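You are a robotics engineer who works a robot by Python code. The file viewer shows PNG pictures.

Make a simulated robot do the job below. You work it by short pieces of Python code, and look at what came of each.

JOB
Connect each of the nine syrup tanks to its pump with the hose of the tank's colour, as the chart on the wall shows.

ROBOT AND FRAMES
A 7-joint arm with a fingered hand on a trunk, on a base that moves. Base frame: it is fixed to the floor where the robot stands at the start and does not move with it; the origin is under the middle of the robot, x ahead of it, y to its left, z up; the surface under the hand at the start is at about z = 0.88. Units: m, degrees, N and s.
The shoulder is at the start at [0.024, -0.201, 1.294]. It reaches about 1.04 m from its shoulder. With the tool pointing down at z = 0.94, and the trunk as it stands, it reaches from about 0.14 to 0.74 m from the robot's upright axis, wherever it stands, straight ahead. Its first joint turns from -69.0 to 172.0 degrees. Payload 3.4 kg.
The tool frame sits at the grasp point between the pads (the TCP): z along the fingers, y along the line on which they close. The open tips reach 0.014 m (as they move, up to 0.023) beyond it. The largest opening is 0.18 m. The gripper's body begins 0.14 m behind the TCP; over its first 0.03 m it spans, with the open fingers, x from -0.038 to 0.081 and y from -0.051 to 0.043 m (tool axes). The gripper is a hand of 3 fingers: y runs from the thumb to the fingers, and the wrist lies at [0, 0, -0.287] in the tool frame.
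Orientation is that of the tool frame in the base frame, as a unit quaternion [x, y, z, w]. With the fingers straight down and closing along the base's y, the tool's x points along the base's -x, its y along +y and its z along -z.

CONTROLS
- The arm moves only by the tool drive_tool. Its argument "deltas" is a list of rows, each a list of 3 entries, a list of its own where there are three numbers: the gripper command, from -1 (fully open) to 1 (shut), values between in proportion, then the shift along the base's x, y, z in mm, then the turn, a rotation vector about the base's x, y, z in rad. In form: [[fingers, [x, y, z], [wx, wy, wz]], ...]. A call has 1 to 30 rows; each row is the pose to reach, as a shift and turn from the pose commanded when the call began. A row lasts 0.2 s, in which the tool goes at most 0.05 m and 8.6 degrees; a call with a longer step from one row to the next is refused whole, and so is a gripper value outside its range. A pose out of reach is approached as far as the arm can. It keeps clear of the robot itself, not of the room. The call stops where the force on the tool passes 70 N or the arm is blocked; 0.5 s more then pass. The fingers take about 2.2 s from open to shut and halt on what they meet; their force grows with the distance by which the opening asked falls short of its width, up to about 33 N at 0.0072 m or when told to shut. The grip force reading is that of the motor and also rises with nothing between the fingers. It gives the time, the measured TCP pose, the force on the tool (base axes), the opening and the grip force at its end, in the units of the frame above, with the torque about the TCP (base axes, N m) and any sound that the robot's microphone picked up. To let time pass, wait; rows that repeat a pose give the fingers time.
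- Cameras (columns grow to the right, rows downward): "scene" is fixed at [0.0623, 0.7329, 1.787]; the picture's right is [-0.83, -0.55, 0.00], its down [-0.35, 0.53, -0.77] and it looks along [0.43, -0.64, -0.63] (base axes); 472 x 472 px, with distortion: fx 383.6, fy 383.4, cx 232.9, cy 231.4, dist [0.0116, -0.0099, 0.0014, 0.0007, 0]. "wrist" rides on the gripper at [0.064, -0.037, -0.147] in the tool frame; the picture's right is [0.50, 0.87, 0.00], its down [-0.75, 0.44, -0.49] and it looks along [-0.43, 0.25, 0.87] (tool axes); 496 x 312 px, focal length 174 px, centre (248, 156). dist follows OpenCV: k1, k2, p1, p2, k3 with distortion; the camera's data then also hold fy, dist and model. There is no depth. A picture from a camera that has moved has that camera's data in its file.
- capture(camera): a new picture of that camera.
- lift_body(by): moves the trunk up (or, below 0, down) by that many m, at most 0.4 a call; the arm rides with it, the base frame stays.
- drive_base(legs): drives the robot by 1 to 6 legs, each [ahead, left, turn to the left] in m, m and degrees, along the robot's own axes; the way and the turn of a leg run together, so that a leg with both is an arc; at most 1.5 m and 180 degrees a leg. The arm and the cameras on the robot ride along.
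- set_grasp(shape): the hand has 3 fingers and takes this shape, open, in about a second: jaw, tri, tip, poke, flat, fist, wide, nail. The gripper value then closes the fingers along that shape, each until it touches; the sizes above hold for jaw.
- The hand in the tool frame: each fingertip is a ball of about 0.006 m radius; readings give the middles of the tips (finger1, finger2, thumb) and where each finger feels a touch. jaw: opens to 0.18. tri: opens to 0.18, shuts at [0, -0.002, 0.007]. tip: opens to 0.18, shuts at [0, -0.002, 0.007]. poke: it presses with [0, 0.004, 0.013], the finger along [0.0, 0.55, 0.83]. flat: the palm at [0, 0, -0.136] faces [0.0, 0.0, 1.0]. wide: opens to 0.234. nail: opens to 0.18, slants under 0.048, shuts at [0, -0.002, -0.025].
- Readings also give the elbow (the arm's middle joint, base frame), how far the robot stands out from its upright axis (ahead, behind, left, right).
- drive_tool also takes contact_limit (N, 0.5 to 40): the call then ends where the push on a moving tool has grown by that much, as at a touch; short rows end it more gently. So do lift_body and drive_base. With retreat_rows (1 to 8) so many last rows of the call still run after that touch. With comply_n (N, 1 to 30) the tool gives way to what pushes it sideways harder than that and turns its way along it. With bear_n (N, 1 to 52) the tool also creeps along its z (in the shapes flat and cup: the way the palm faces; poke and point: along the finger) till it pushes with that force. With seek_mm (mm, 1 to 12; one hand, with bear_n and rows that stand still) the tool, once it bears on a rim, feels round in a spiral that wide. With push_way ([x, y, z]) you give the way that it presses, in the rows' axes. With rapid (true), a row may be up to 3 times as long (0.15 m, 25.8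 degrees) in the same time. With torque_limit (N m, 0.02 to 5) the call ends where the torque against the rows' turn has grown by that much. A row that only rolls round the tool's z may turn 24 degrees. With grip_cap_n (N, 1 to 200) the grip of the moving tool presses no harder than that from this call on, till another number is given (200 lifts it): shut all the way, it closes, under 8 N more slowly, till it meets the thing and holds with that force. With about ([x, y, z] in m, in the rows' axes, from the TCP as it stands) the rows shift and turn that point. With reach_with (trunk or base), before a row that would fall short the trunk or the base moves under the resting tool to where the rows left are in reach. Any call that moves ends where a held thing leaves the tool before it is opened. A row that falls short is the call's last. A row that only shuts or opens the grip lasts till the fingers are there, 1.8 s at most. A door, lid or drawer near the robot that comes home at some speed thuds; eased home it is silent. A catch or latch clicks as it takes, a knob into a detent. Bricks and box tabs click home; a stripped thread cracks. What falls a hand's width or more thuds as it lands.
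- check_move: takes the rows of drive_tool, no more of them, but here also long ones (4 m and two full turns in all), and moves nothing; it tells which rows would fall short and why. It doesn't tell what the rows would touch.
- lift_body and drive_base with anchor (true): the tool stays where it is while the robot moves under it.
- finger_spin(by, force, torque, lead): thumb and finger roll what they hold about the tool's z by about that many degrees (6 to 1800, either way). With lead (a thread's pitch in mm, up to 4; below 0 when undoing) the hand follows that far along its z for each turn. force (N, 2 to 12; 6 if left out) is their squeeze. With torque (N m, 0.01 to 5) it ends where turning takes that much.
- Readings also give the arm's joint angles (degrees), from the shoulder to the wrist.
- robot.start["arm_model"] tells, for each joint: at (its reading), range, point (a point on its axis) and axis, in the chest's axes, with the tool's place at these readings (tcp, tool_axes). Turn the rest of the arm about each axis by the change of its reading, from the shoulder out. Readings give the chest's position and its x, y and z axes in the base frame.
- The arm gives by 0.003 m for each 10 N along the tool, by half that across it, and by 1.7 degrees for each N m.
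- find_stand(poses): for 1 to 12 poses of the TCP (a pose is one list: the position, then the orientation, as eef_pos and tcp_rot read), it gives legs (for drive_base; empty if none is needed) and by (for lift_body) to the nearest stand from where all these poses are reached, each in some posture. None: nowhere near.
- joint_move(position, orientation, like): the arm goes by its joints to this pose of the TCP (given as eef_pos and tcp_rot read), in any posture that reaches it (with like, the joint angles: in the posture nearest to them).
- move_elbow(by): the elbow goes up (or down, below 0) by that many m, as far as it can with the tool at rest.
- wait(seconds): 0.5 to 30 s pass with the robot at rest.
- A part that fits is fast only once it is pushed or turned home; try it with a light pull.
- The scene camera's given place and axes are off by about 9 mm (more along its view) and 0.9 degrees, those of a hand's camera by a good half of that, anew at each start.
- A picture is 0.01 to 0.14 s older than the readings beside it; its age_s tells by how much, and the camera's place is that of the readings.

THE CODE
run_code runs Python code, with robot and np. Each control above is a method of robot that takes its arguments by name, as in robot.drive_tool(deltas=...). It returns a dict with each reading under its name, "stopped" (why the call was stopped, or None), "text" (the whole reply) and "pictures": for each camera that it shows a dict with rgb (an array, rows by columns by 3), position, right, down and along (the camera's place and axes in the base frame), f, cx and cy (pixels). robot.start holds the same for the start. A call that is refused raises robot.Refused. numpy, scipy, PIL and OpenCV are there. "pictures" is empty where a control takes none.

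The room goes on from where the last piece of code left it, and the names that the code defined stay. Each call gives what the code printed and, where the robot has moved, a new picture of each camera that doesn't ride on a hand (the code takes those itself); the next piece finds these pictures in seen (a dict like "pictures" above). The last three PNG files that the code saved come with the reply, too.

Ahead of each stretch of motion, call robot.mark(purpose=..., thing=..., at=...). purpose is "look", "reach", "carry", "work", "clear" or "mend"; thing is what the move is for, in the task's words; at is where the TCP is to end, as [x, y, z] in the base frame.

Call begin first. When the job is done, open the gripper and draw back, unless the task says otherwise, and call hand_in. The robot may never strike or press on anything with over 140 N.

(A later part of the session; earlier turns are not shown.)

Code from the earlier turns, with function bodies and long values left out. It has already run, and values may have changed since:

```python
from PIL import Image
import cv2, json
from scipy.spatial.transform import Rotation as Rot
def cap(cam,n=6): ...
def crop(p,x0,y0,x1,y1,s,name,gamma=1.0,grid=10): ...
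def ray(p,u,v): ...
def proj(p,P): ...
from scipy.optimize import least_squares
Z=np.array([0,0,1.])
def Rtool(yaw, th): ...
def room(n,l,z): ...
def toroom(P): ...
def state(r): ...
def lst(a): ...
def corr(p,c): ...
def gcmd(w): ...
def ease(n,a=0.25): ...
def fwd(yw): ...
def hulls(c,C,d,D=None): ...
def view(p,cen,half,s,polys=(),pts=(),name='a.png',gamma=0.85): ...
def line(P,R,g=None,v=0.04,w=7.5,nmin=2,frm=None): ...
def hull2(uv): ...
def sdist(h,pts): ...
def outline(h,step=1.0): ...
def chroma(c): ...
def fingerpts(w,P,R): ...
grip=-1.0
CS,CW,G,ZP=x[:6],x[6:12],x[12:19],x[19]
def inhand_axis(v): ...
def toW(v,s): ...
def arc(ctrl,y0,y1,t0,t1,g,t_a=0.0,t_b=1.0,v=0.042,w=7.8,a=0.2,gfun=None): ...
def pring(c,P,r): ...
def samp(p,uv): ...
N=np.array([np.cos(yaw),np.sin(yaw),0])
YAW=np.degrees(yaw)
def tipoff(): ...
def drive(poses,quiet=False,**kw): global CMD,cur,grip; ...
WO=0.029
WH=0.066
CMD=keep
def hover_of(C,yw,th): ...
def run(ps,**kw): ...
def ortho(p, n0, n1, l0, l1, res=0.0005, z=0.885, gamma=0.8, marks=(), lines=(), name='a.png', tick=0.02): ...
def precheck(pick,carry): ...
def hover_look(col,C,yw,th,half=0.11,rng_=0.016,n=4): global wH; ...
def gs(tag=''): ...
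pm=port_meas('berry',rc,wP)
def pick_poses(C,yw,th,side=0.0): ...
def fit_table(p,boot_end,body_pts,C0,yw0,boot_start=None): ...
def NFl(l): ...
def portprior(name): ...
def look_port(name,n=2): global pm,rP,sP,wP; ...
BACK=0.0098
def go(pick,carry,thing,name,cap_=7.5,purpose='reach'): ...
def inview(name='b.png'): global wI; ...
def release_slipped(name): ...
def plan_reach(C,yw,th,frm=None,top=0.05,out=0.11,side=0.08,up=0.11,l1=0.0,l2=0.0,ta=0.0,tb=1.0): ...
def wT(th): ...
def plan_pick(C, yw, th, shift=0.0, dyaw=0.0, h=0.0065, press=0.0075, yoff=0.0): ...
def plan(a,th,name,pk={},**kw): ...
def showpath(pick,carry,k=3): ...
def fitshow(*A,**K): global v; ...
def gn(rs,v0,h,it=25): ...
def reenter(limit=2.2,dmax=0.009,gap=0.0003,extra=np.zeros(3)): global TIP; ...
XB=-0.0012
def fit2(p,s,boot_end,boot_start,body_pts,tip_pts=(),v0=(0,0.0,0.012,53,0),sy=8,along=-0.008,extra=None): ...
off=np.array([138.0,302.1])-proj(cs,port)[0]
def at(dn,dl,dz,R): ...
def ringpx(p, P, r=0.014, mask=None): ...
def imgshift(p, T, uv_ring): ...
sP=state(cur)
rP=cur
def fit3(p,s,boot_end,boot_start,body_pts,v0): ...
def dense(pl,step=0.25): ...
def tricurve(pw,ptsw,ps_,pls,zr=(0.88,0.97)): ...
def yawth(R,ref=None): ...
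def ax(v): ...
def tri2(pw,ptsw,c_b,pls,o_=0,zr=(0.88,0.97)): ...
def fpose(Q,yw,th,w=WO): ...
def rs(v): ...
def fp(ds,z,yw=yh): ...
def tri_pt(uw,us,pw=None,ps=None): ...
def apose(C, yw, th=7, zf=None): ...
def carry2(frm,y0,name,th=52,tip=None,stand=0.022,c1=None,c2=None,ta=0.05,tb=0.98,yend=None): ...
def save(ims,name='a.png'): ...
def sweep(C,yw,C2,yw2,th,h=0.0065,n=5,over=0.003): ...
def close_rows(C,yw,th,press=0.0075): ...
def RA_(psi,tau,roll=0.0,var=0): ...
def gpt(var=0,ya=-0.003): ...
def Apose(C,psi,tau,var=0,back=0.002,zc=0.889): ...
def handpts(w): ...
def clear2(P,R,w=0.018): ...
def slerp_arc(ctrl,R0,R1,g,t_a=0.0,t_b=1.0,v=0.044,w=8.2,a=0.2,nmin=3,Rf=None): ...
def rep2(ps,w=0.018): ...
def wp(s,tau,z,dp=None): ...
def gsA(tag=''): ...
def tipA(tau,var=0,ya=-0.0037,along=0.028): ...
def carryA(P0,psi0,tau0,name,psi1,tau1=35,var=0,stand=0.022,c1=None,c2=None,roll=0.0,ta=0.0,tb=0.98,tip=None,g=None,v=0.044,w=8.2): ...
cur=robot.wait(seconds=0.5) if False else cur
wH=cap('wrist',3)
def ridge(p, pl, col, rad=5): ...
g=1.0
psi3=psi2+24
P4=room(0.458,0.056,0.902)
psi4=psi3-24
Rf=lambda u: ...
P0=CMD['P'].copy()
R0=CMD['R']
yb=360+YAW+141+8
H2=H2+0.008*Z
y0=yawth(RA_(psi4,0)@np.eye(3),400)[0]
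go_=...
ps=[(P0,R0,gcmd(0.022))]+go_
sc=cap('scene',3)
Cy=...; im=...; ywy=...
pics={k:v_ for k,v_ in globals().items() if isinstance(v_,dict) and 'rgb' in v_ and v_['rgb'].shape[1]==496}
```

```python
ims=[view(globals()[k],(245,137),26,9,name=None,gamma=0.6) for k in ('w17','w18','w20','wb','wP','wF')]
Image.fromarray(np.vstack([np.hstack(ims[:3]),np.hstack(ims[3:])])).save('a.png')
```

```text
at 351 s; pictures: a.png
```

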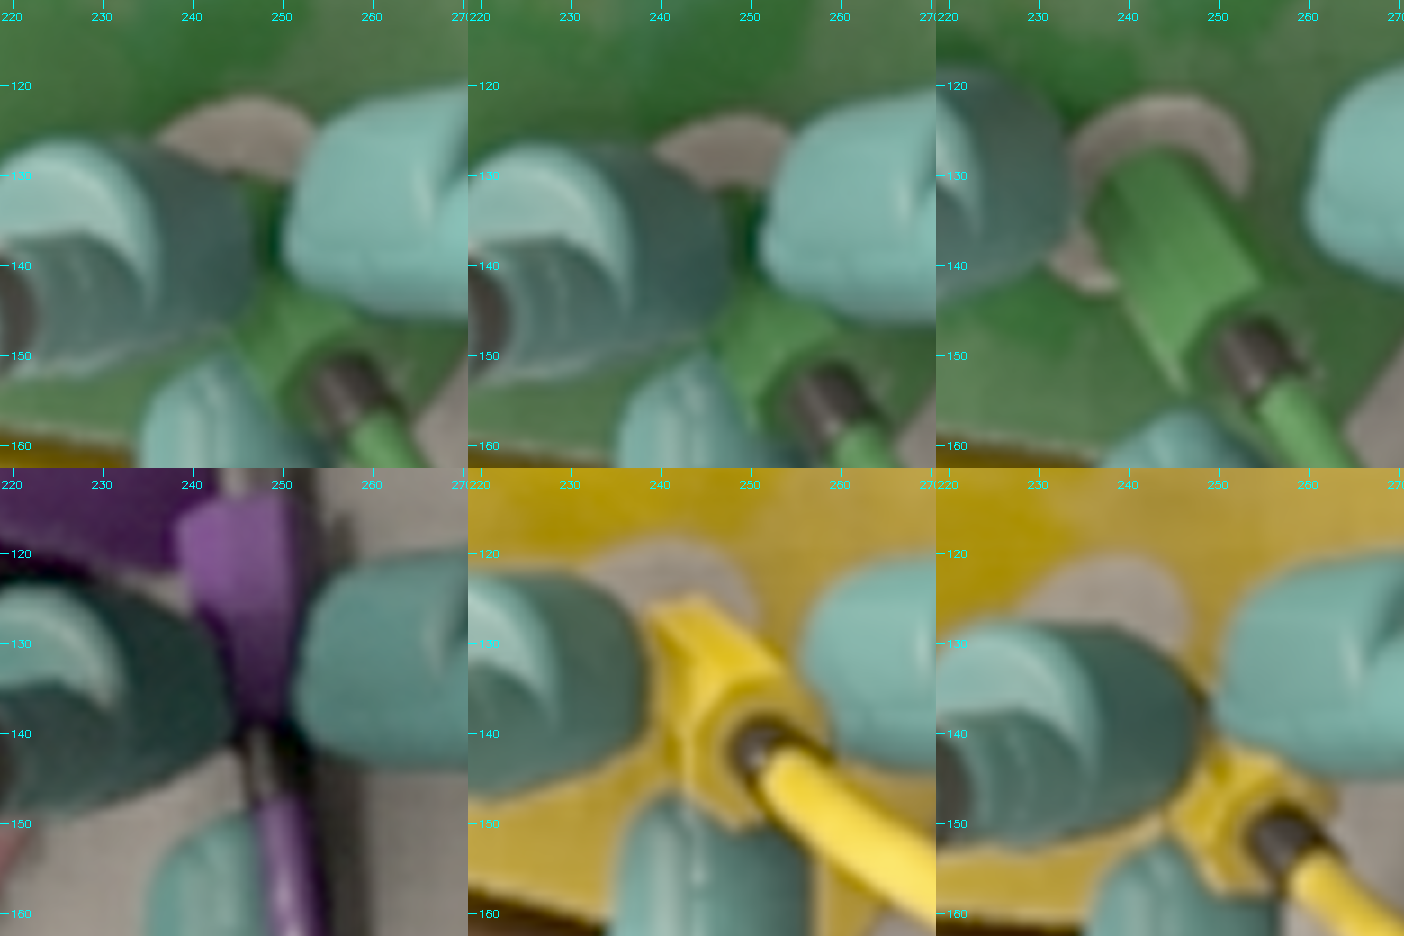

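```python
Cy=Cy+0.0006*fwd(ywy)+0.0008*fwd(ywy+90)
def pickB(C,yw,th,yoff=0.0,back=0.0095,press=0.0075):
    # fingers' midpoint lands on the plug's axis, 'back' behind its middle
    M=C-back*fwd(yw);Ce=M+BACK*fwd(yw+yoff);P,R=pick_poses(Ce,yw+yoff,th);g=gcmd(WO);H=CMD['P'];B=P+0.003*Z
    rv=Rot.from_matrix(R@CMD['R'].T).as_rotvec();D=B-H;m=max(5,int(np.ceil(np.degrees(np.linalg.norm(rv))/4.5))+1,int(np.linalg.norm(D)/0.02)+2)
    app=[(H+D*np.array([min(1,t*1.3),min(1,t*1.3),t**1.25]),Rot.from_rotvec(rv*min(1,t*1.3)).as_matrix()@CMD['R'],g) for t in ease(m)]
    return app,close_rows(Ce,yw+yoff,th,press)
app,cl=pickB(Cy,ywy,47,yoff=9,back=0.009)
P,R,g=cl[-1]
car=carry2(dict(P=P,R=R,g=g),ywy+9,'lemon',c1=room(0.02,0.11,0.12),c2=room(-0.10,0.09,0.06),ta=0.08,stand=0.016,yend=360+YAW+6,th=51)
print(precheck(app+cl,car))
for P_,R_,g_ in car[::3]+car[-1:]: print(toroom(P_).round(3),np.round(yawth(R_,430)),clear2(P_,R_).round(3))
mk=[(Q,0.007) for Q in fingerpts(WO,*cl[0][:2])[[0,7,14,19,40,47,54,59]]]
ortho(wH,0.28,0.44,0.08,0.26,res=0.0003,z=0.885,name='o.png',tick=0.01,marks=mk);
```

```text
pick rows 12 carry rows 20 clear 0.056 0.001 | every row is in reach
True
[0.346 0.194 0.896] [498.  47.] [ 0.17   0.163 -0.002  0.632]
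[0.365 0.23  0.937] [489.  47.] [0.179 0.162 0.04  0.647]
[0.41  0.254 0.972] [465.  48.] [0.199 0.187 0.075 0.641]
[0.471 0.256 0.987] [441.  49.] [0.177 0.163 0.09  0.65 ]
[0.539 0.24  0.986] [416.  50.] [0.152 0.146 0.089 0.677]
[0.607 0.208 0.97 ] [392.  50.] [0.08  0.129 0.073 0.719]
[0.653 0.174 0.949] [375.  51.] [0.033 0.12  0.052 0.73 ]
[0.656 0.172 0.948] [375.  51.] [0.03  0.121 0.05  0.728]
at 351 s; pictures: scene, o.png
```

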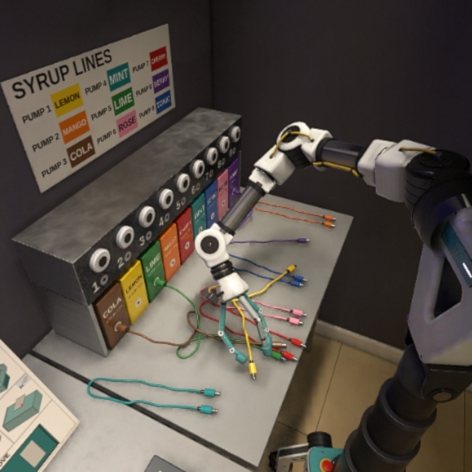

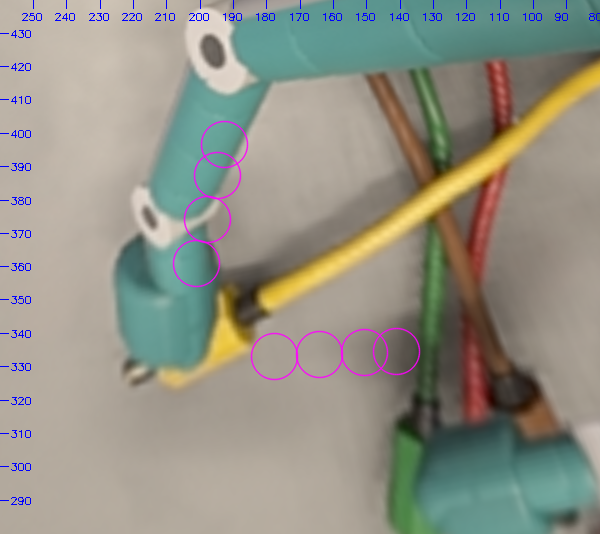

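```python
ok=go(app+cl,car,'yellow hose plug to the lemon tank','lemon')
if ok: rc=look_port('lemon')
else:
    w=cap('wrist',2);save([crop(w,190,80,320,200,6,None,0.7)])
```

```text
t=354.5 room [0.3457 0.1927 0.8942] err [-0.1  1.7  1.9] F [-0.2  0.1  4.6] w 0.0225 gf 7.6 q [  67   59 -116   98  -45   42 -109] elb [ 0.38 -0.25  1.29]  
      touch [[0.007, 0.0049, 0.0056], [-0.0095, 0.0043, 0.0055], [-0.0009, -0.0126, 0.0081]] tips [[0.0115, 0.0038, 0.0059], [-0.0121, 0.0049, 0.0059], [-0.0001, -0.0155, 0.0064]]
   closed F y 4.3 halfx 11.8  T y -15.5  dy 19.9 dz 0.5 gf 7.6 touch [True, True, True]  W [0.8875 0.8865 0.9012]
t=359.1 room [0.6551 0.1723 0.947 ] err [-0.8  0.5 -0.7] F [-0.1  0.6 -0.8] w 0.0197 gf 7.2 q [  70   47 -117  112    3  -73  -64] elb [ 0.42 -0.18  1.28]  
      touch [[0.007, 0.0044, 0.005], [-0.0076, 0.0031, 0.0056], [-0.0007, -0.0113, 0.0082]] tips [[0.0108, 0.0057, 0.0057], [-0.0121, 0.0049, 0.0059], [0.0002, -0.0151, 0.0059]]
   carried F y 5.3 halfx 11.4  T y -15.1  dy 20.4 dz 0.1 gf 7.2 touch [True, True, True]  W [0.939  0.9394 0.955 ]
ring (array([227.5742, 115.6452]), array([ 0.8846, -0.4474]), np.float64(0.06115965207074703), 1.0, np.float64(0.681656300890654)) off [-0.4 -1.1 -0.4]
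at 360 s; pictures: scene, p.png
```

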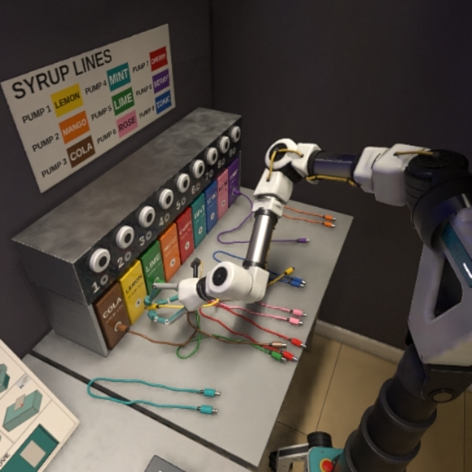

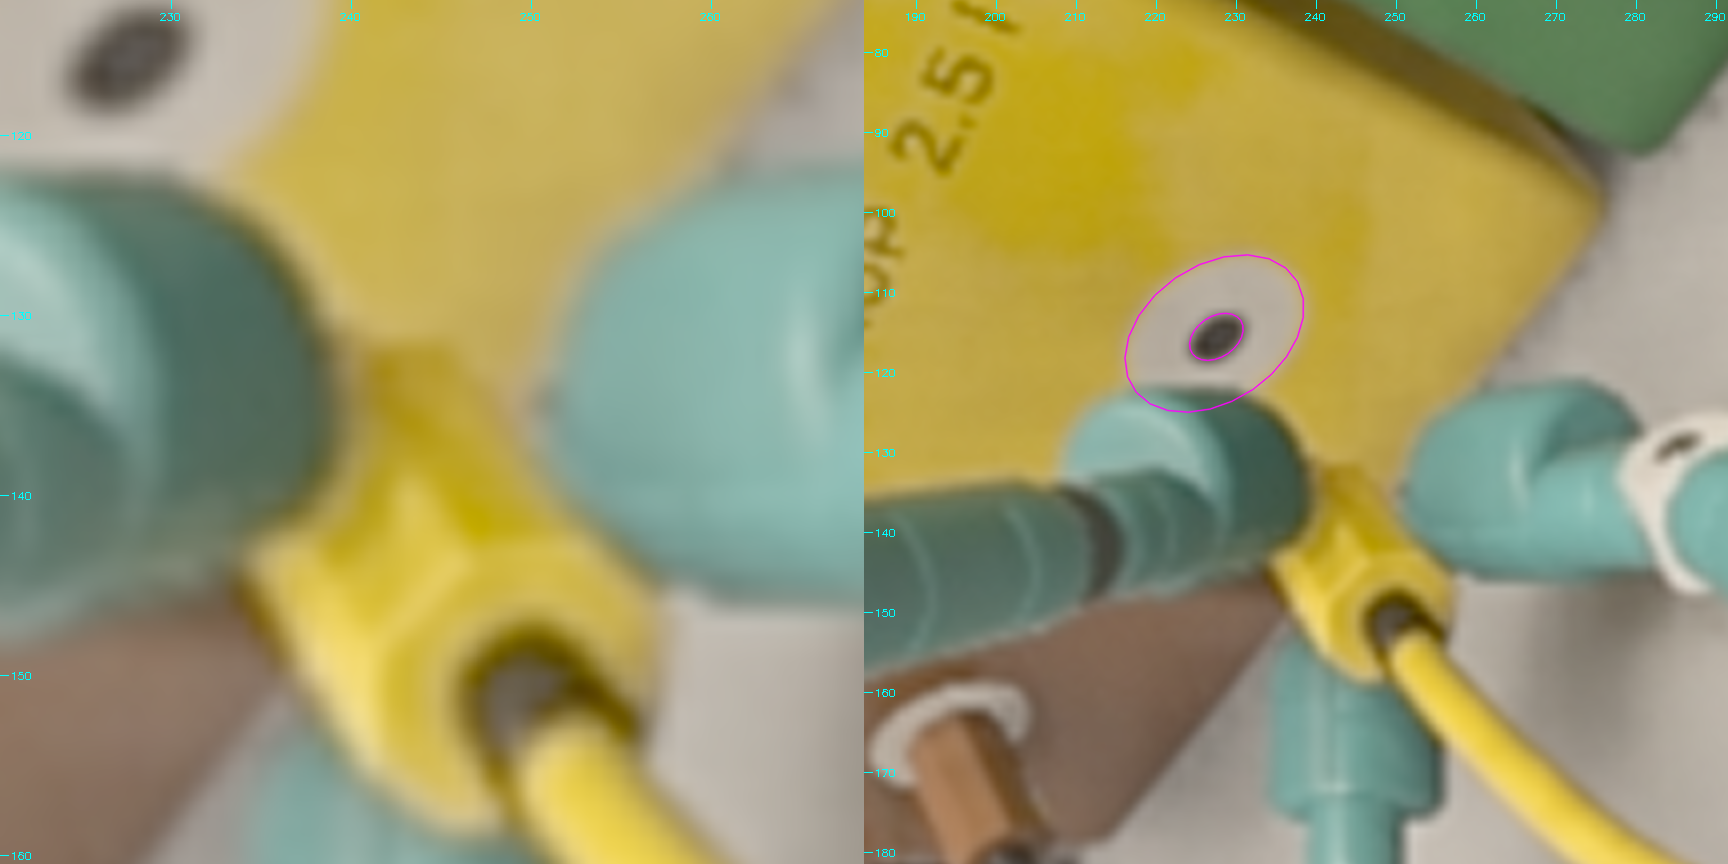

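```python
wP=cap('wrist',8);sc=cap('scene',12);cs=corr(sc,CS)
def enh(p,cen,half,s,ch=None,lo=None,hi=None,polys=(),lines=(),pts=()):
    im=p['rgb'].copy();x0,y0=int(cen[0]-half),int(cen[1]-half);sub=im[y0:y0+2*half,x0:x0+2*half]
    im=im+0.8*(im-cv2.GaussianBlur(im,(0,0),1.2))
    lo=np.percentile(sub,1,axis=(0,1)) if lo is None else lo;hi=np.percentile(sub,99.5,axis=(0,1)) if hi is None else hi
    im=np.clip((im-lo)/(hi-lo)*255,0,255)
    o=view(dict(rgb=im),cen,half,s,polys,pts,None,1.0)
    f=lambda uv:tuple(np.round(((np.array(uv)-[x0,y0]+0.5)*s-0.5)*16).astype(int))
    for a,b in lines: cv2.line(o,f(a),f(b),(255,0,255),1,cv2.LINE_AA,4)
    return o
cT=proj(cs,portprior('lemon')-0.025*N)[0]+off
save([enh(wP,(245,144),20,20),enh(sc,cT,16,25)],'a.png')
```

```text
at 365 s; pictures: a.png
```

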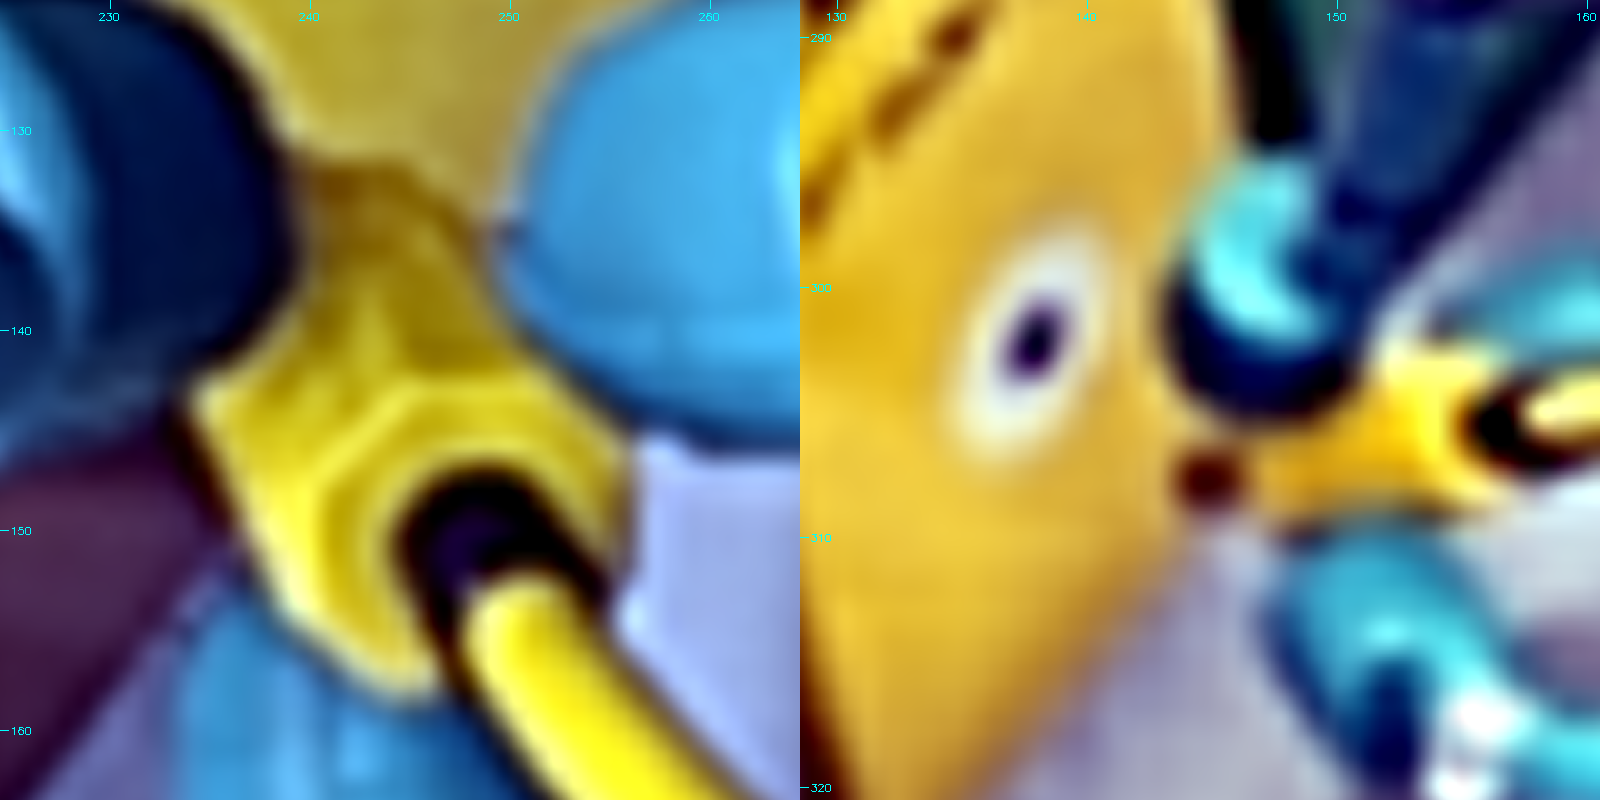

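```python
RO=0.0086
def octv(v,s,Ro=RO):
    C,d=toW(v,s);up=-s['R'][:,1];up=up-d*(up@d);up/=np.linalg.norm(up);rt=np.cross(d,up)
    a=np.radians(v[5]+22.5+45*np.arange(8));O=Ro*(np.cos(a)[:,None]*up+np.sin(a)[:,None]*rt)
    return C,d,C-0.01235*d+O,C+0.01235*d+O
def octlines(c,v,s):
    C,d,Vr,Vf=octv(v,s);a,b=proj(c,Vr),proj(c,Vf);L_=[(a[i],a[(i+1)%8]) for i in range(8)];o=c['position']
    vis=[((Vr[i]+Vr[(i+1)%8])/2-(C-0.01235*d))@(o-Vr[i])>0 for i in range(8)]
    for i in range(8):
        if vis[i]: L_+=[(b[i],b[(i+1)%8]),(a[i],b[i]),(a[(i+1)%8],b[(i+1)%8])]
    return L_
def segd(p,Ls):
    out=[]
    for a,b in Ls:
        t=np.clip((p-a)@(b-a)/((b-a)@(b-a)),0,1);q=a+t*(b-a);n=np.array([-(b-a)[1],(b-a)[0]])/np.linalg.norm(b-a)
        out.append((np.linalg.norm(p-q),np.sign((p-q)@n)*np.linalg.norm(p-q)))
    return min(out)[1]
def fit4(p,s,rear,front,edge,boot_end,v0,tip=None,scene=None,r=None):
    cw=corr(p,CW);tips=np.array((r or rP)['fingertips'])+[XB,0,0]
    def rs(v):
        C,d,Vr,Vf=octv(v,s);a,b=proj(cw,Vr),proj(cw,Vf);Ct,dt=inhand_axis(v);T=tips-Ct
        up=np.cross([1,0,0],dt);up*=-np.sign(up[1])/np.linalg.norm(up);sd=np.cross(dt,up);out=[]
        for q in rear: out+=list((a[np.linalg.norm(a-q,axis=1).argmin()]-q)/0.5)
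        for q in front: out+=list((b[np.linalg.norm(b-q,axis=1).argmin()]-q)/0.4)
        if len(edge): out+=list(sdist(hull2(np.vstack([a,b])),np.array(edge,float))/0.4)
        if boot_end is not None: out+=list((proj(cw,C-d*0.0204)[0]-boot_end)/0.7)
        if tip is not None: out+=list((proj(cw,C+d*0.0259)[0]-tip)/0.35)
        if scene: out+=list(scene(C,d))
        out+=[(T[:2]@sd).mean()/0.001,(T[2]@up-0.0125)/0.0015,v[4]/25,(v[3]-55)/15];return np.array(out)
    best=None
    for r0 in (0,22.5):
        o=gn(rs,list(v0[:5])+[r0],[2e-4,2e-4,2e-4,0.5,0.5,1.0],it=14)
        if best is None or (o[1]**2).sum()<(best[1]**2).sum(): best=o
    v,res,S=best;Ct,dt=inhand_axis(v);up=np.cross([1,0,0],dt);up*=-np.sign(up[1])/np.linalg.norm(up);C,d=toW(v,s)
    print('v',v.round(4),'sd',(np.sqrt(np.diag(S))*[1e3,1e3,1e3,1,1,1]).round(1),'\nres',res.round(1))
    print('along',((tips-Ct)@dt*1e3).round(1),'above',((tips-Ct)@up*1e3).round(1),'side',((tips-Ct)@np.cross(dt,up)*1e3).round(1),'tip px',proj(cw,C+0.0259*d)[0].round(1),'dir',toroom(d).round(3))
    return v
port=pm
v=fit4(wP,sP,[(244.5,142.8),(251.8,142.8),(256,146.8),(240.3,147.5),(245,158.5)],[(244.8,131.7)],[(234.3,144),(238.3,154),(241.5,131.8),(248,135.3)],(251,155.3),(0,-0.002,0.010,58,-8))
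C_,d_=toW(v,sP);cw=corr(wP,CW);o_=np.array([137.9,302.2])-proj(cs,port)[0];print('scene off',o_,'tip rel',toroom(C_+0.0259*d_-port)*1e3)
save([enh(wP,(245,144),20,20,lines=octlines(cw,v,sP),polys=hulls(cw,C_,d_)[1:]),enh(sc,cT,16,25,polys=[h+o_ for h in hulls(cs,C_,d_)])],'a.png')
```

```text
v [-0.0014 -0.0031  0.0071 63.5595 -3.9283 14.6144] sd [0.6 0.4 1.5 1.1 0.9 1.8] 
res [ 1.   2.2 -0.7 -0.5 -1.1 -2.3 -0.3  2.9 -1.7 -2.6  0.9  2.8 -2.5  2.7 -3.8  1.6  0.4 -0.4 -0.8 -0.8 -0.2  0.6]
along [-5.9 -3.8  4.2] above [-7.3 -6.7 11.2] side [ 10.6 -12.2   0.7] tip px [233.6 130.4] dir [ 0.96   0.175 -0.22 ]
scene off [-0.357   0.2455] tip rel [-20.1108   4.5586  -0.7381]
at 365 s; pictures: a.png
```

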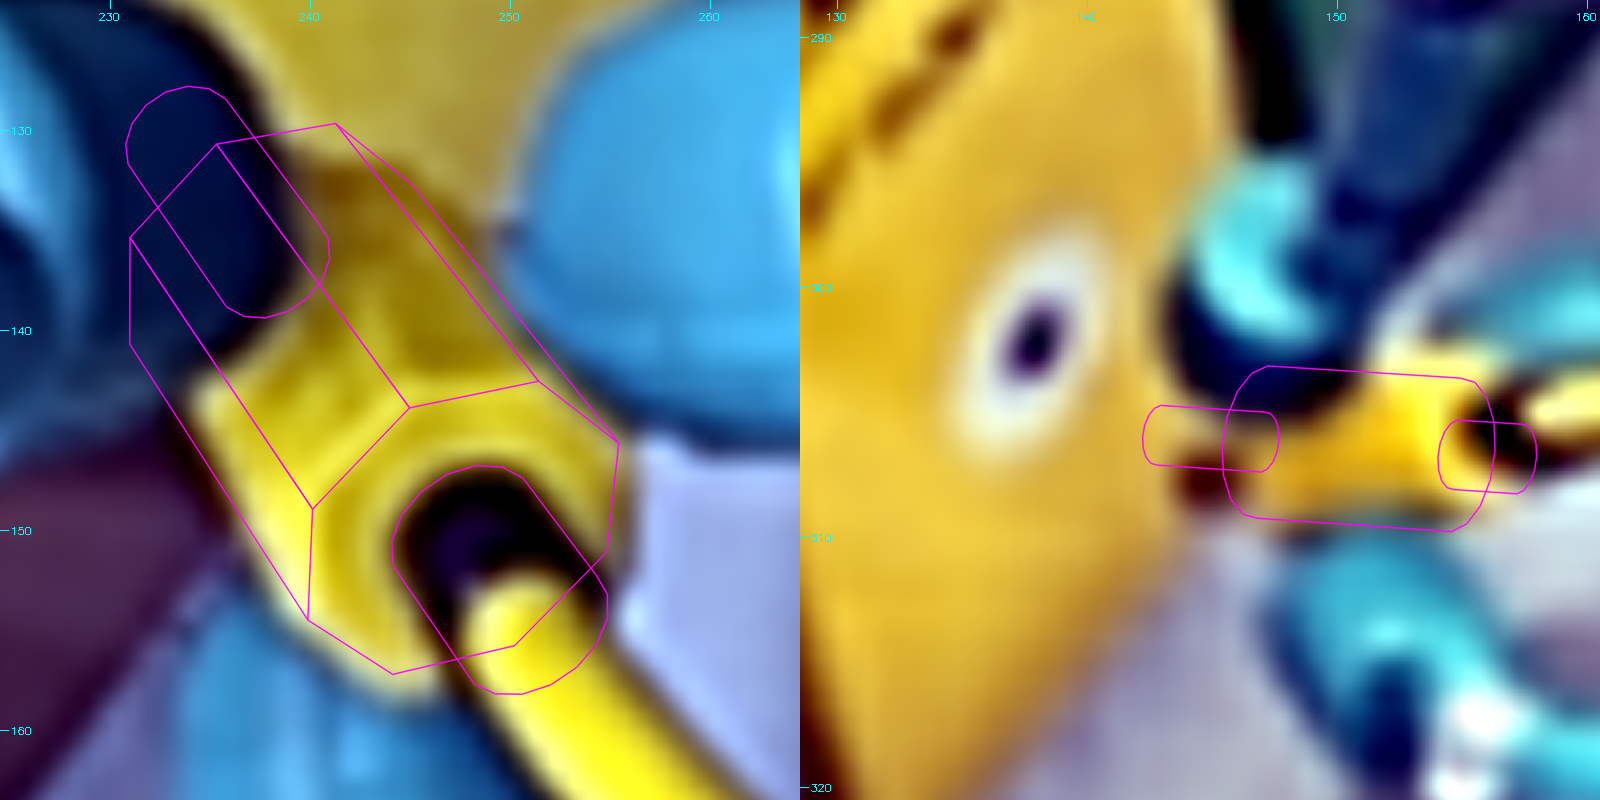

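```python
def fit4(p,s,rear,front,edge,boot_end,v0,tip=None,scene=None,r=None,Ro=RO):
    # rear, front: {vertex number (consecutive, clockwise in the picture): pixel}
    cw=corr(p,CW);tips=np.array((r or rP)['fingertips'])+[XB,0,0]
    def rs(v):
        C,d,Vr,Vf=octv(v,s,Ro);a,b=proj(cw,Vr),proj(cw,Vf);Ct,dt=inhand_axis(v);T=tips-Ct
        up=np.cross([1,0,0],dt);up*=-np.sign(up[1])/np.linalg.norm(up);sd=np.cross(dt,up);out=[]
        for k,q in rear.items(): out+=list((a[k%8]-q)/0.5)
        for k,q in front.items(): out+=list((b[k%8]-q)/0.4)
        if len(edge): out+=list(sdist(hull2(np.vstack([a,b])),np.array(edge,float))/0.4)
        if boot_end is not None: out+=list((proj(cw,C-d*0.0204)[0]-boot_end)/0.7)
        if tip is not None: out+=list((proj(cw,C+d*0.0259)[0]-tip)/0.35)
        if scene: out+=list(scene(C,d))
        out+=[(T[:2]@sd).mean()/0.001,(T[2]@up-0.0125)/0.0015,v[4]/25,(v[3]-55)/15];return np.array(out)
    r0=min(np.arange(-180,180,15),key=lambda a:(rs(np.r_[v0[:5],a])**2).sum())
    v,res,S=gn(rs,list(v0[:5])+[r0],[2e-4,2e-4,2e-4,0.5,0.5,1.0],it=16)
    Ct,dt=inhand_axis(v);up=np.cross([1,0,0],dt);up*=-np.sign(up[1])/np.linalg.norm(up);C,d=toW(v,s)
    print('v',v.round(4),'sd',(np.sqrt(np.diag(S))*[1e3,1e3,1e3,1,1,1]).round(1),'\nres',res.round(1))
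    print('along',((tips-Ct)@dt*1e3).round(1),'above',((tips-Ct)@up*1e3).round(1),'side',((tips-Ct)@np.cross(dt,up)*1e3).round(1),'tip px',proj(cw,C+0.0259*d)[0].round(1),'dir',toroom(d).round(3),'tip rel',(toroom(C+0.0259*d-port)*1e3).round(1))
    return v
rear={0:(244.5,142.8),1:(251.8,142.8),2:(256,146.8),-1:(240.3,147.5),-3:(245,158.5)};edge=[(234.3,144),(238.3,154),(241.5,131.8),(248,135.3)]
v=fit4(wP,sP,rear,{1:(244.8,131.7)},edge,(251,155.3),(0,-0.002,0.008,66,-4))
vB=fit4(wP,sP,rear,{1:(244.8,131.7)},edge,(251,155.3),v,scene=lambda C,d:np.r_[(proj(cs,C+0.021*d)[0]+o_-[145,307.1])/[1.0,0.4],(proj(cs,C-0.0164*d)[0]+o_-[156.7,305.4])/0.5])
C_,d_=toW(v,sP)
save([enh(wP,(245,144),20,20,lines=octlines(cw,v,sP),polys=hulls(cw,C_,d_)[1:]),enh(sc,cT,16,25,polys=[h+o_ for h in hulls(cs,C_,d_)])],'a.png')
```

```text
v [-0.0004 -0.0017  0.0037 74.1294 -6.5712 16.3412] sd [0.7 0.4 1.8 1.1 0.8 1.5] 
res [ 0.8  0.9  0.1 -0.3  0.4 -0.1 -1.2  1.4 -1.9 -0.7 -0.7  0.4  0.2  2.1  0.6 -0.3 -0.8 -0.5 -1.4 -0.2 -0.3  1.3]
along [-1.2  1.8  5.8] above [-7.7 -7.  12.3] side [ 10.  -12.7   0.1] tip px [238.  133.8] dir [ 0.894  0.214 -0.394] tip rel [-25.2   4.2  -4.2]
v [-0.0005 -0.0017  0.0039 74.0642 -6.5611 16.4129] sd [0.4 0.3 1.  1.  0.7 1.5] 
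res [ 0.8  0.8  0.  -0.3  0.4 -0.2 -1.2  1.3 -2.  -0.8 -0.7  0.4  0.1  2.2  0.6 -0.2 -0.8 -0.6  0.9 -0.   0.4  0.6 -1.3 -0.1 -0.3  1.3]
along [-1.5  1.5  5.6] above [-7.6 -6.9 12.4] side [ 10.  -12.7   0.2] tip px [238.  133.8] dir [ 0.895  0.214 -0.393] tip rel [-25.    4.3  -4.3]
at 365 s; pictures: a.png
```

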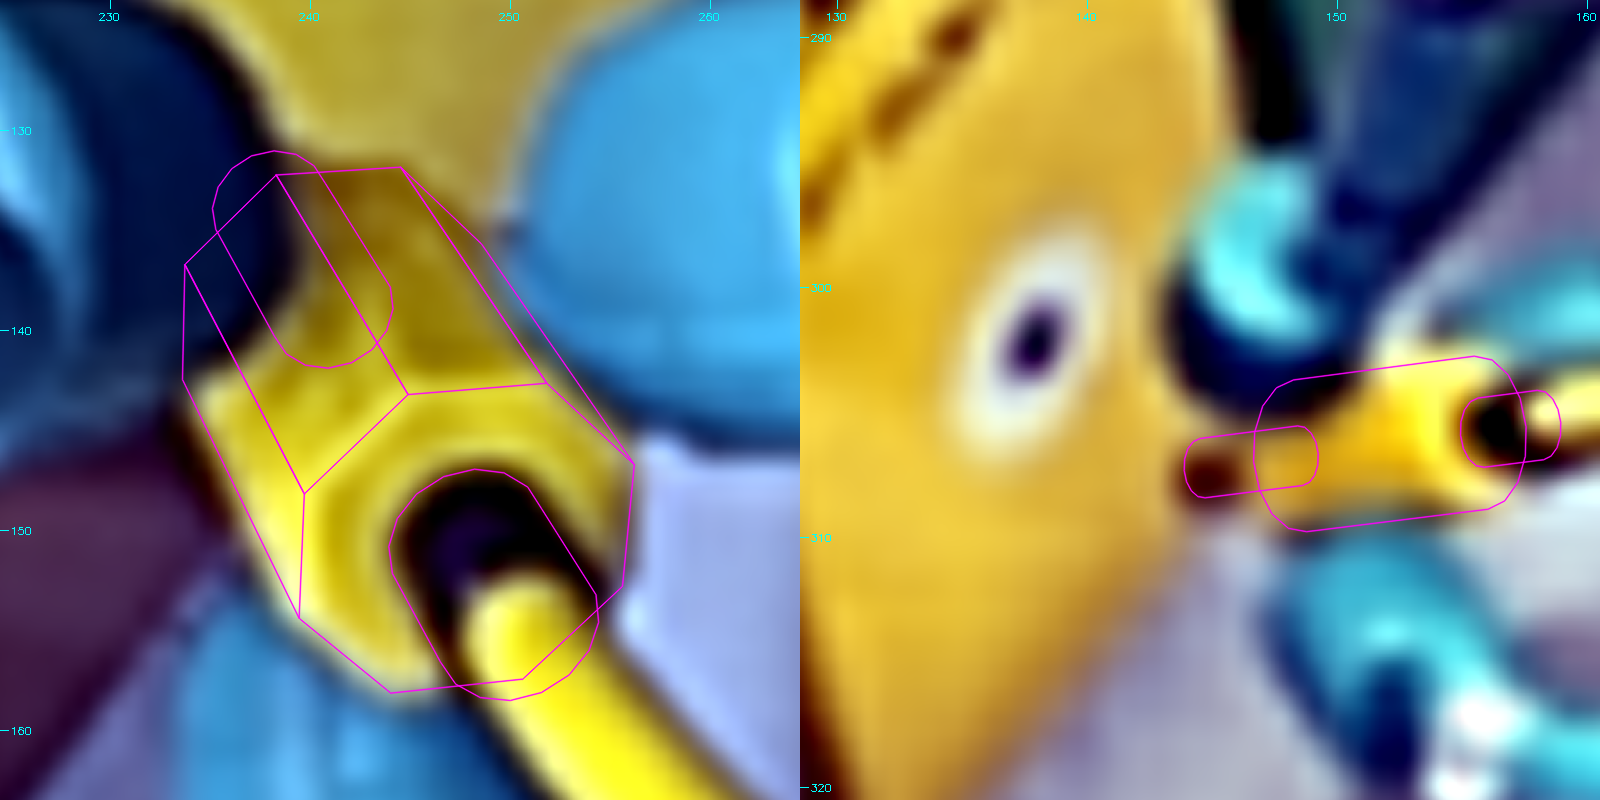

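```python
v=vB
def tipof(v): Ct,dt=inhand_axis(v);return Ct+0.0259*dt
TIP=tipof(v);Rp=Rtool(YAW-2.5,70)
robot.mark(purpose='work',thing='yellow hose plug into the lemon tank',at=lst(port+0.011*N-Rp@TIP))
ps=line(port-0.012*N-Rp@TIP,Rp,v=0.012,w=5);rep2(ps)
r=drive(ps);gs('near');print(tipoff())
def look2(n=2,ns=3):
    global wP,sP,rP,sc,cs,cw
    wP=cap('wrist',n);sP=state(cur);rP=cur;sc=cap('scene',ns);cs=corr(sc,CS);cw=corr(wP,CW)
    C_,d_=toW(v,sP);cT=proj(cs,port-0.018*N)[0]
    save([enh(wP,(245,140),22,18),enh(sc,cT,16,25)],'a.png')
    save([enh(wP,(245,140),22,18,lines=octlines(cw,v,sP),polys=hulls(cw,C_,d_)[1:]+[pring(cw,port,0.014),pring(cw,port,0.0042)]),enh(sc,cT,16,25,polys=[h+o_ for h in hulls(cs,C_,d_)])],'b.png')
look2()
```

```text
rows 6 clear face/head/table/wall [0.024 0.122 0.043 0.729] | every row is in reach
t=366.9 room [0.6645 0.1725 0.9428] err [-0.8  0.2  1.2] F [-0.7 -0.7 -0.4] w 0.0213 gf 7.9 q [  61   38 -118  100  -13  -90  -51] elb [ 0.41 -0.12  1.22]  
      touch [[0.007, 0.0033, 0.0043], [-0.0079, 0.0023, 0.0052], [-0.0009, -0.0115, 0.0069]] tips [[0.0108, 0.0051, 0.0052], [-0.0117, 0.0046, 0.0048], [0.0002, -0.0151, 0.0059]]
   near F y 4.8 halfx 11.2  T y -15.1  dy 20.0 dz 0.9 gf 7.9 touch [True, True, True]  W [0.9362 0.9368 0.955 ]
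[-12.8   0.2   1.2]
at 368 s; pictures: scene, a.png, b.png
```

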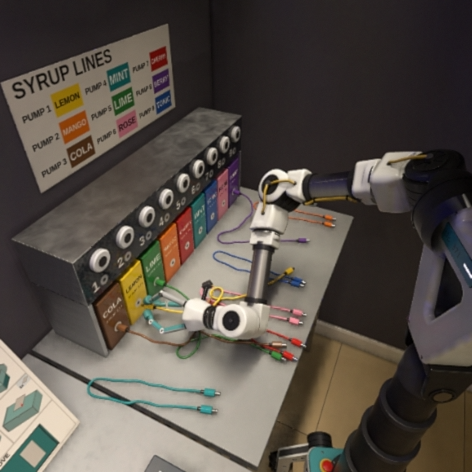

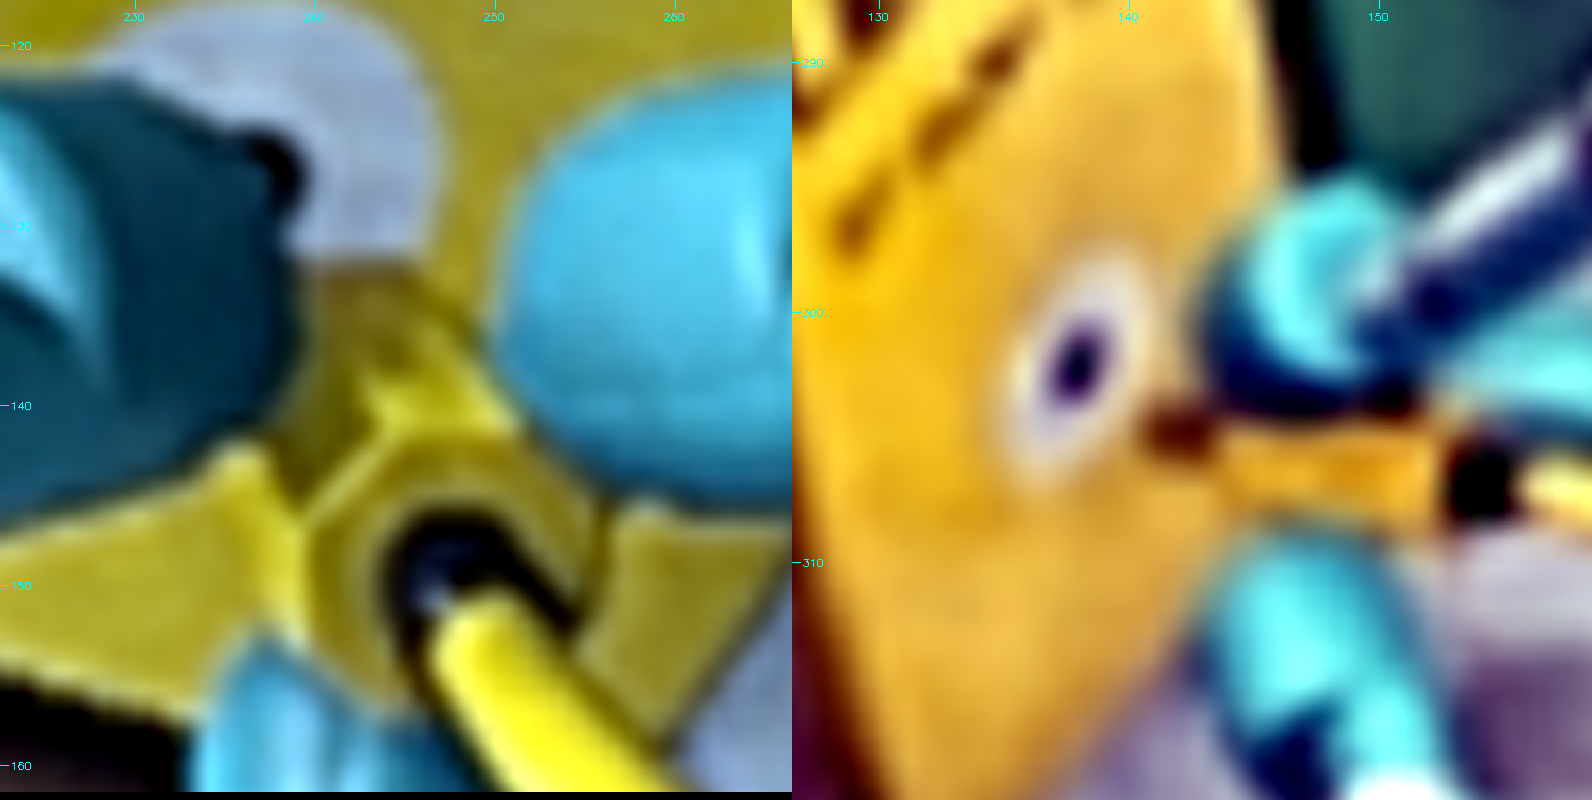

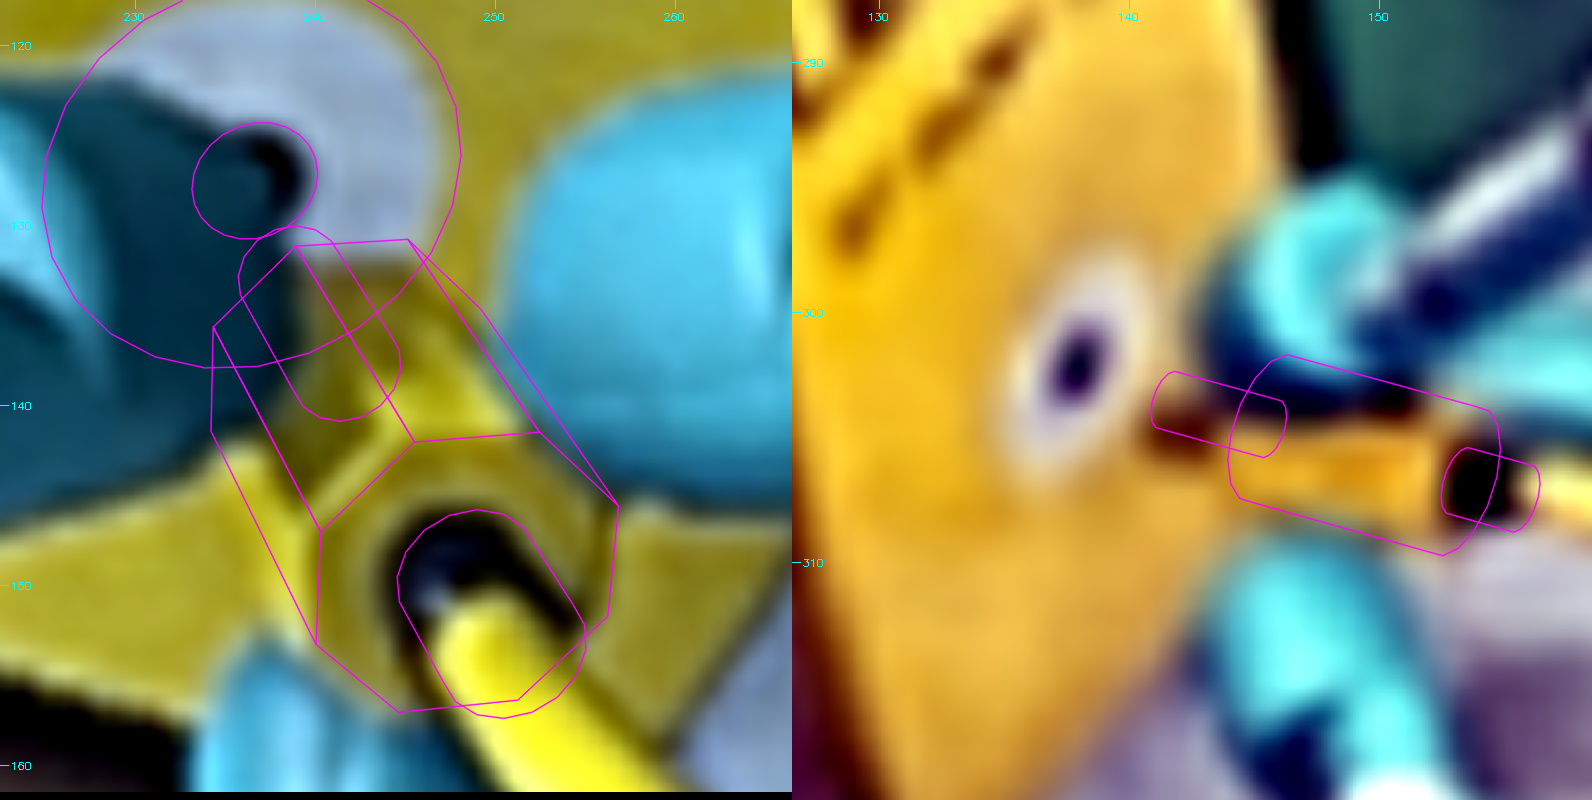

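```python
def ringfit(p,P,r=0.014,dark=False):
    # centre of the ring from whatever part of its rim is visible
    c=corr(p,CW);uv0=proj(c,P)[0];o=np.zeros(2)
    for it in range(4):
        h=pring(c,P,r)+o;Q,Nn=outline(h,0.8);ts=np.arange(-2.5,2.51,0.25);d=[];nn=[]
        for a_,n in zip(Q,Nn):
            v_=samp(p,a_+np.outer(ts,n));vi=v_[1:3].mean(0);vo=v_[-3:].mean(0);w_=vi-vo
            if np.linalg.norm(chroma(vi))>0.09 or np.linalg.norm(w_)<15 or vi.mean()<40: continue
            co=chroma(vo)
            if co[1]-co[0]>0.06 and co[2]-co[0]>0.04 and not dark: continue
            s_=(v_-vo)@w_/(w_@w_);k=np.where((s_[:-1]>0.5)&(s_[1:]<=0.5))[0]
            if len(k)==0: continue
            k=k[-1];d.append(ts[k]+0.25*(s_[k]-0.5)/(s_[k]-s_[k+1])-0.06);nn.append(n)
        if len(d)<8: return None
        so=least_squares(lambda z:np.array(nn)@z-d,[0,0],loss='cauchy',f_scale=0.15);o=o+so.x
    print('ring px',(uv0+o).round(2),'shift',o.round(2),'n',len(d),'rms',np.std(so.fun).round(2));return uv0+o
def portimg(uv,p=None):
    o,d=ray(corr(p or wP,CW),*uv);return o+d*(((port-o)@N)/(d@N))
uv=ringfit(wP,port);port_s=port.copy();pi=portimg(uv);print(toroom(pi-port)*1e3)
rear={0:(244.3,141.3),1:(251.3,141.3),2:(255.8,145.5),-1:(239.3,146.5),-2:(239.5,153),-3:(243.5,157.3)};edge=[(241.5,132.1),(248.3,135.8),(234.5,143.5)]
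port=pi;o_=np.array([137.9,302.2])-proj(cs,port)[0]
vA=fit4(wP,sP,rear,{1:(244.8,132.0)},edge,(249.5,153.8),v)
v=fit4(wP,sP,rear,{1:(244.8,132.0)},edge,(249.5,153.8),v,scene=lambda C,d:np.r_[(proj(cs,C+0.021*d)[0]+o_-[142.2,304.4])/[0.8,0.4],(proj(cs,C-0.0164*d)[0]+o_-[154,306.9])/0.5])
C_,d_=toW(v,sP)
save([enh(wP,(245,140),22,18,lines=octlines(cw,v,sP),polys=hulls(cw,C_,d_)[1:]+[pring(cw,port,0.014),pring(cw,port,0.0042)]),enh(sc,proj(cs,port-0.018*N)[0],16,25,polys=[h+o_ for h in hulls(cs,C_,d_)])],'b.png')
```

```text
ring px [235.71 127.93] shift [-0.97  0.35] n 39 rms 0.18
[-0.      0.8389  0.8627]
v [-0.0018 -0.0017  0.0049 76.9739 -9.0825 16.6646] sd [0.8 0.4 1.9 1.  0.8 1.4] 
res [ 0.3  0.7  0.2 -0.1  0.   0.2 -0.1  0.2 -1.   0.1  0.3 -0.4 -0.1  0.   0.1 -0.5 -0.3  0.4 -0.9 -0.   0.2 -0.4  1.5]
along [-3.   0.3  3.8] above [-6.7 -6.2 12.8] side [ 11.1 -11.2   1.5] tip px [238.6 134.7] dir [ 0.986  0.117 -0.12 ] tip rel [-12.1   1.8  -1.2]
v [-0.002  -0.0017  0.0052 76.6921 -8.9144 16.8171] sd [0.4 0.3 1.  0.9 0.7 1.4] 
res [ 0.3  0.7  0.2 -0.  -0.   0.2 -0.   0.2 -1.   0.   0.2 -0.5 -0.2 -0.1 -0.1 -0.5 -0.4  0.4 -0.9  0.4  0.6  0.2  0.2  0.   0.2 -0.4  1.4]
along [-3.4 -0.2  3.5] above [-6.6 -6.1 12.9] side [ 11.2 -11.1   1.5] tip px [238.5 134.6] dir [ 0.987  0.114 -0.116] tip rel [-11.7   1.8  -1.2]
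at 368 s; pictures: b.png
```

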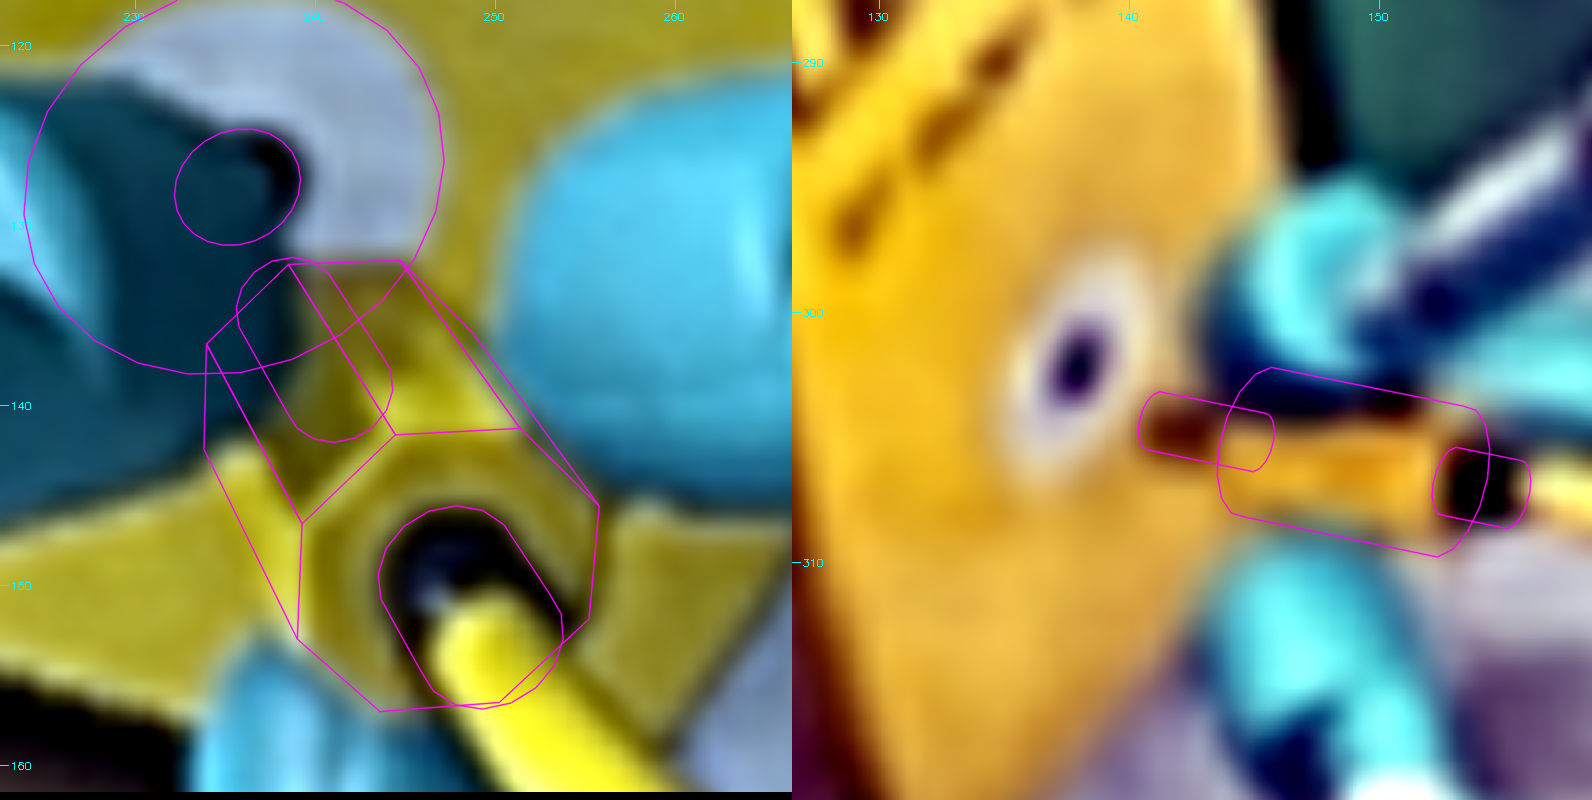

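```python
def enter2(limit=2.5,dmax=0.007,bias=(0,0)):
    global TIP
    TIP=tipof(v);b=room(0,bias[0],bias[1])
    r=drive(line(port+b-0.004*N-Rp@TIP,Rp,v=0.006,w=3),quiet=True);print('pre',tipoff())
    e=tipoff()/1e3;e=room(0,e[1],e[2])-b
    r=drive([(port+b+dn*N-Rp@TIP-0.8*e,Rp,grip) for dn in np.arange(-0.003,dmax+1e-6,0.002)],contact_limit=limit);print('in',tipoff());gs('entered')
    return tipoff()[0]
def press2(R1,travel=0.016,lim=20,cap_=22,g=None):
    T0=CMD['P']+CMD['R']@TIP;R0=CMD['R'];rv=Rot.from_matrix(R1@R0.T).as_rotvec();g=grip if g is None else g
    ds=np.r_[0.001,np.arange(0.003,travel-0.001,0.003),travel];ps=[]
    for dn in ds:
        R=Rot.from_rotvec(rv*min(1,dn/0.006)).as_matrix()@R0;ps.append((T0+dn*N-R@TIP,R,g))
    r=drive(ps,grip_cap_n=cap_,contact_limit=lim);print('pressed',tipoff());gs('pressed');return r
dep=enter2()
if dep>3.2: r=press2(Rtool(YAW-6.5,76))
look2(2,2)
```

```text
pre [-5.2  0.1  0.1]
t=372.9 room [0.6782 0.1706 0.9443] err [-1.5  0.3  0.4] F [-0.9 -0.7 -0.2] w 0.0199 gf 8.0 q [  62   38 -118   98  -13  -88  -51] elb [ 0.41 -0.13  1.23] STOP stopped in row 6: the force on the tool changed by as much as was asked; th 
      touch [[0.0062, 0.0038, 0.0052], [-0.0083, 0.0031, 0.0062], [-0.0007, -0.0103, 0.0071]] tips [[0.0096, 0.0049, 0.0046], [-0.0119, 0.005, 0.0055], [0.0002, -0.0151, 0.0059]]
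in [ 1.9 -0.1  0.3]
   entered F y 4.9 halfx 10.8  T y -15.1  dy 20.1 dz 0.8 gf 8.0 touch [True, True, True]  W [0.9381 0.9377 0.9565]
at 373 s; pictures: scene, a.png, b.png
```

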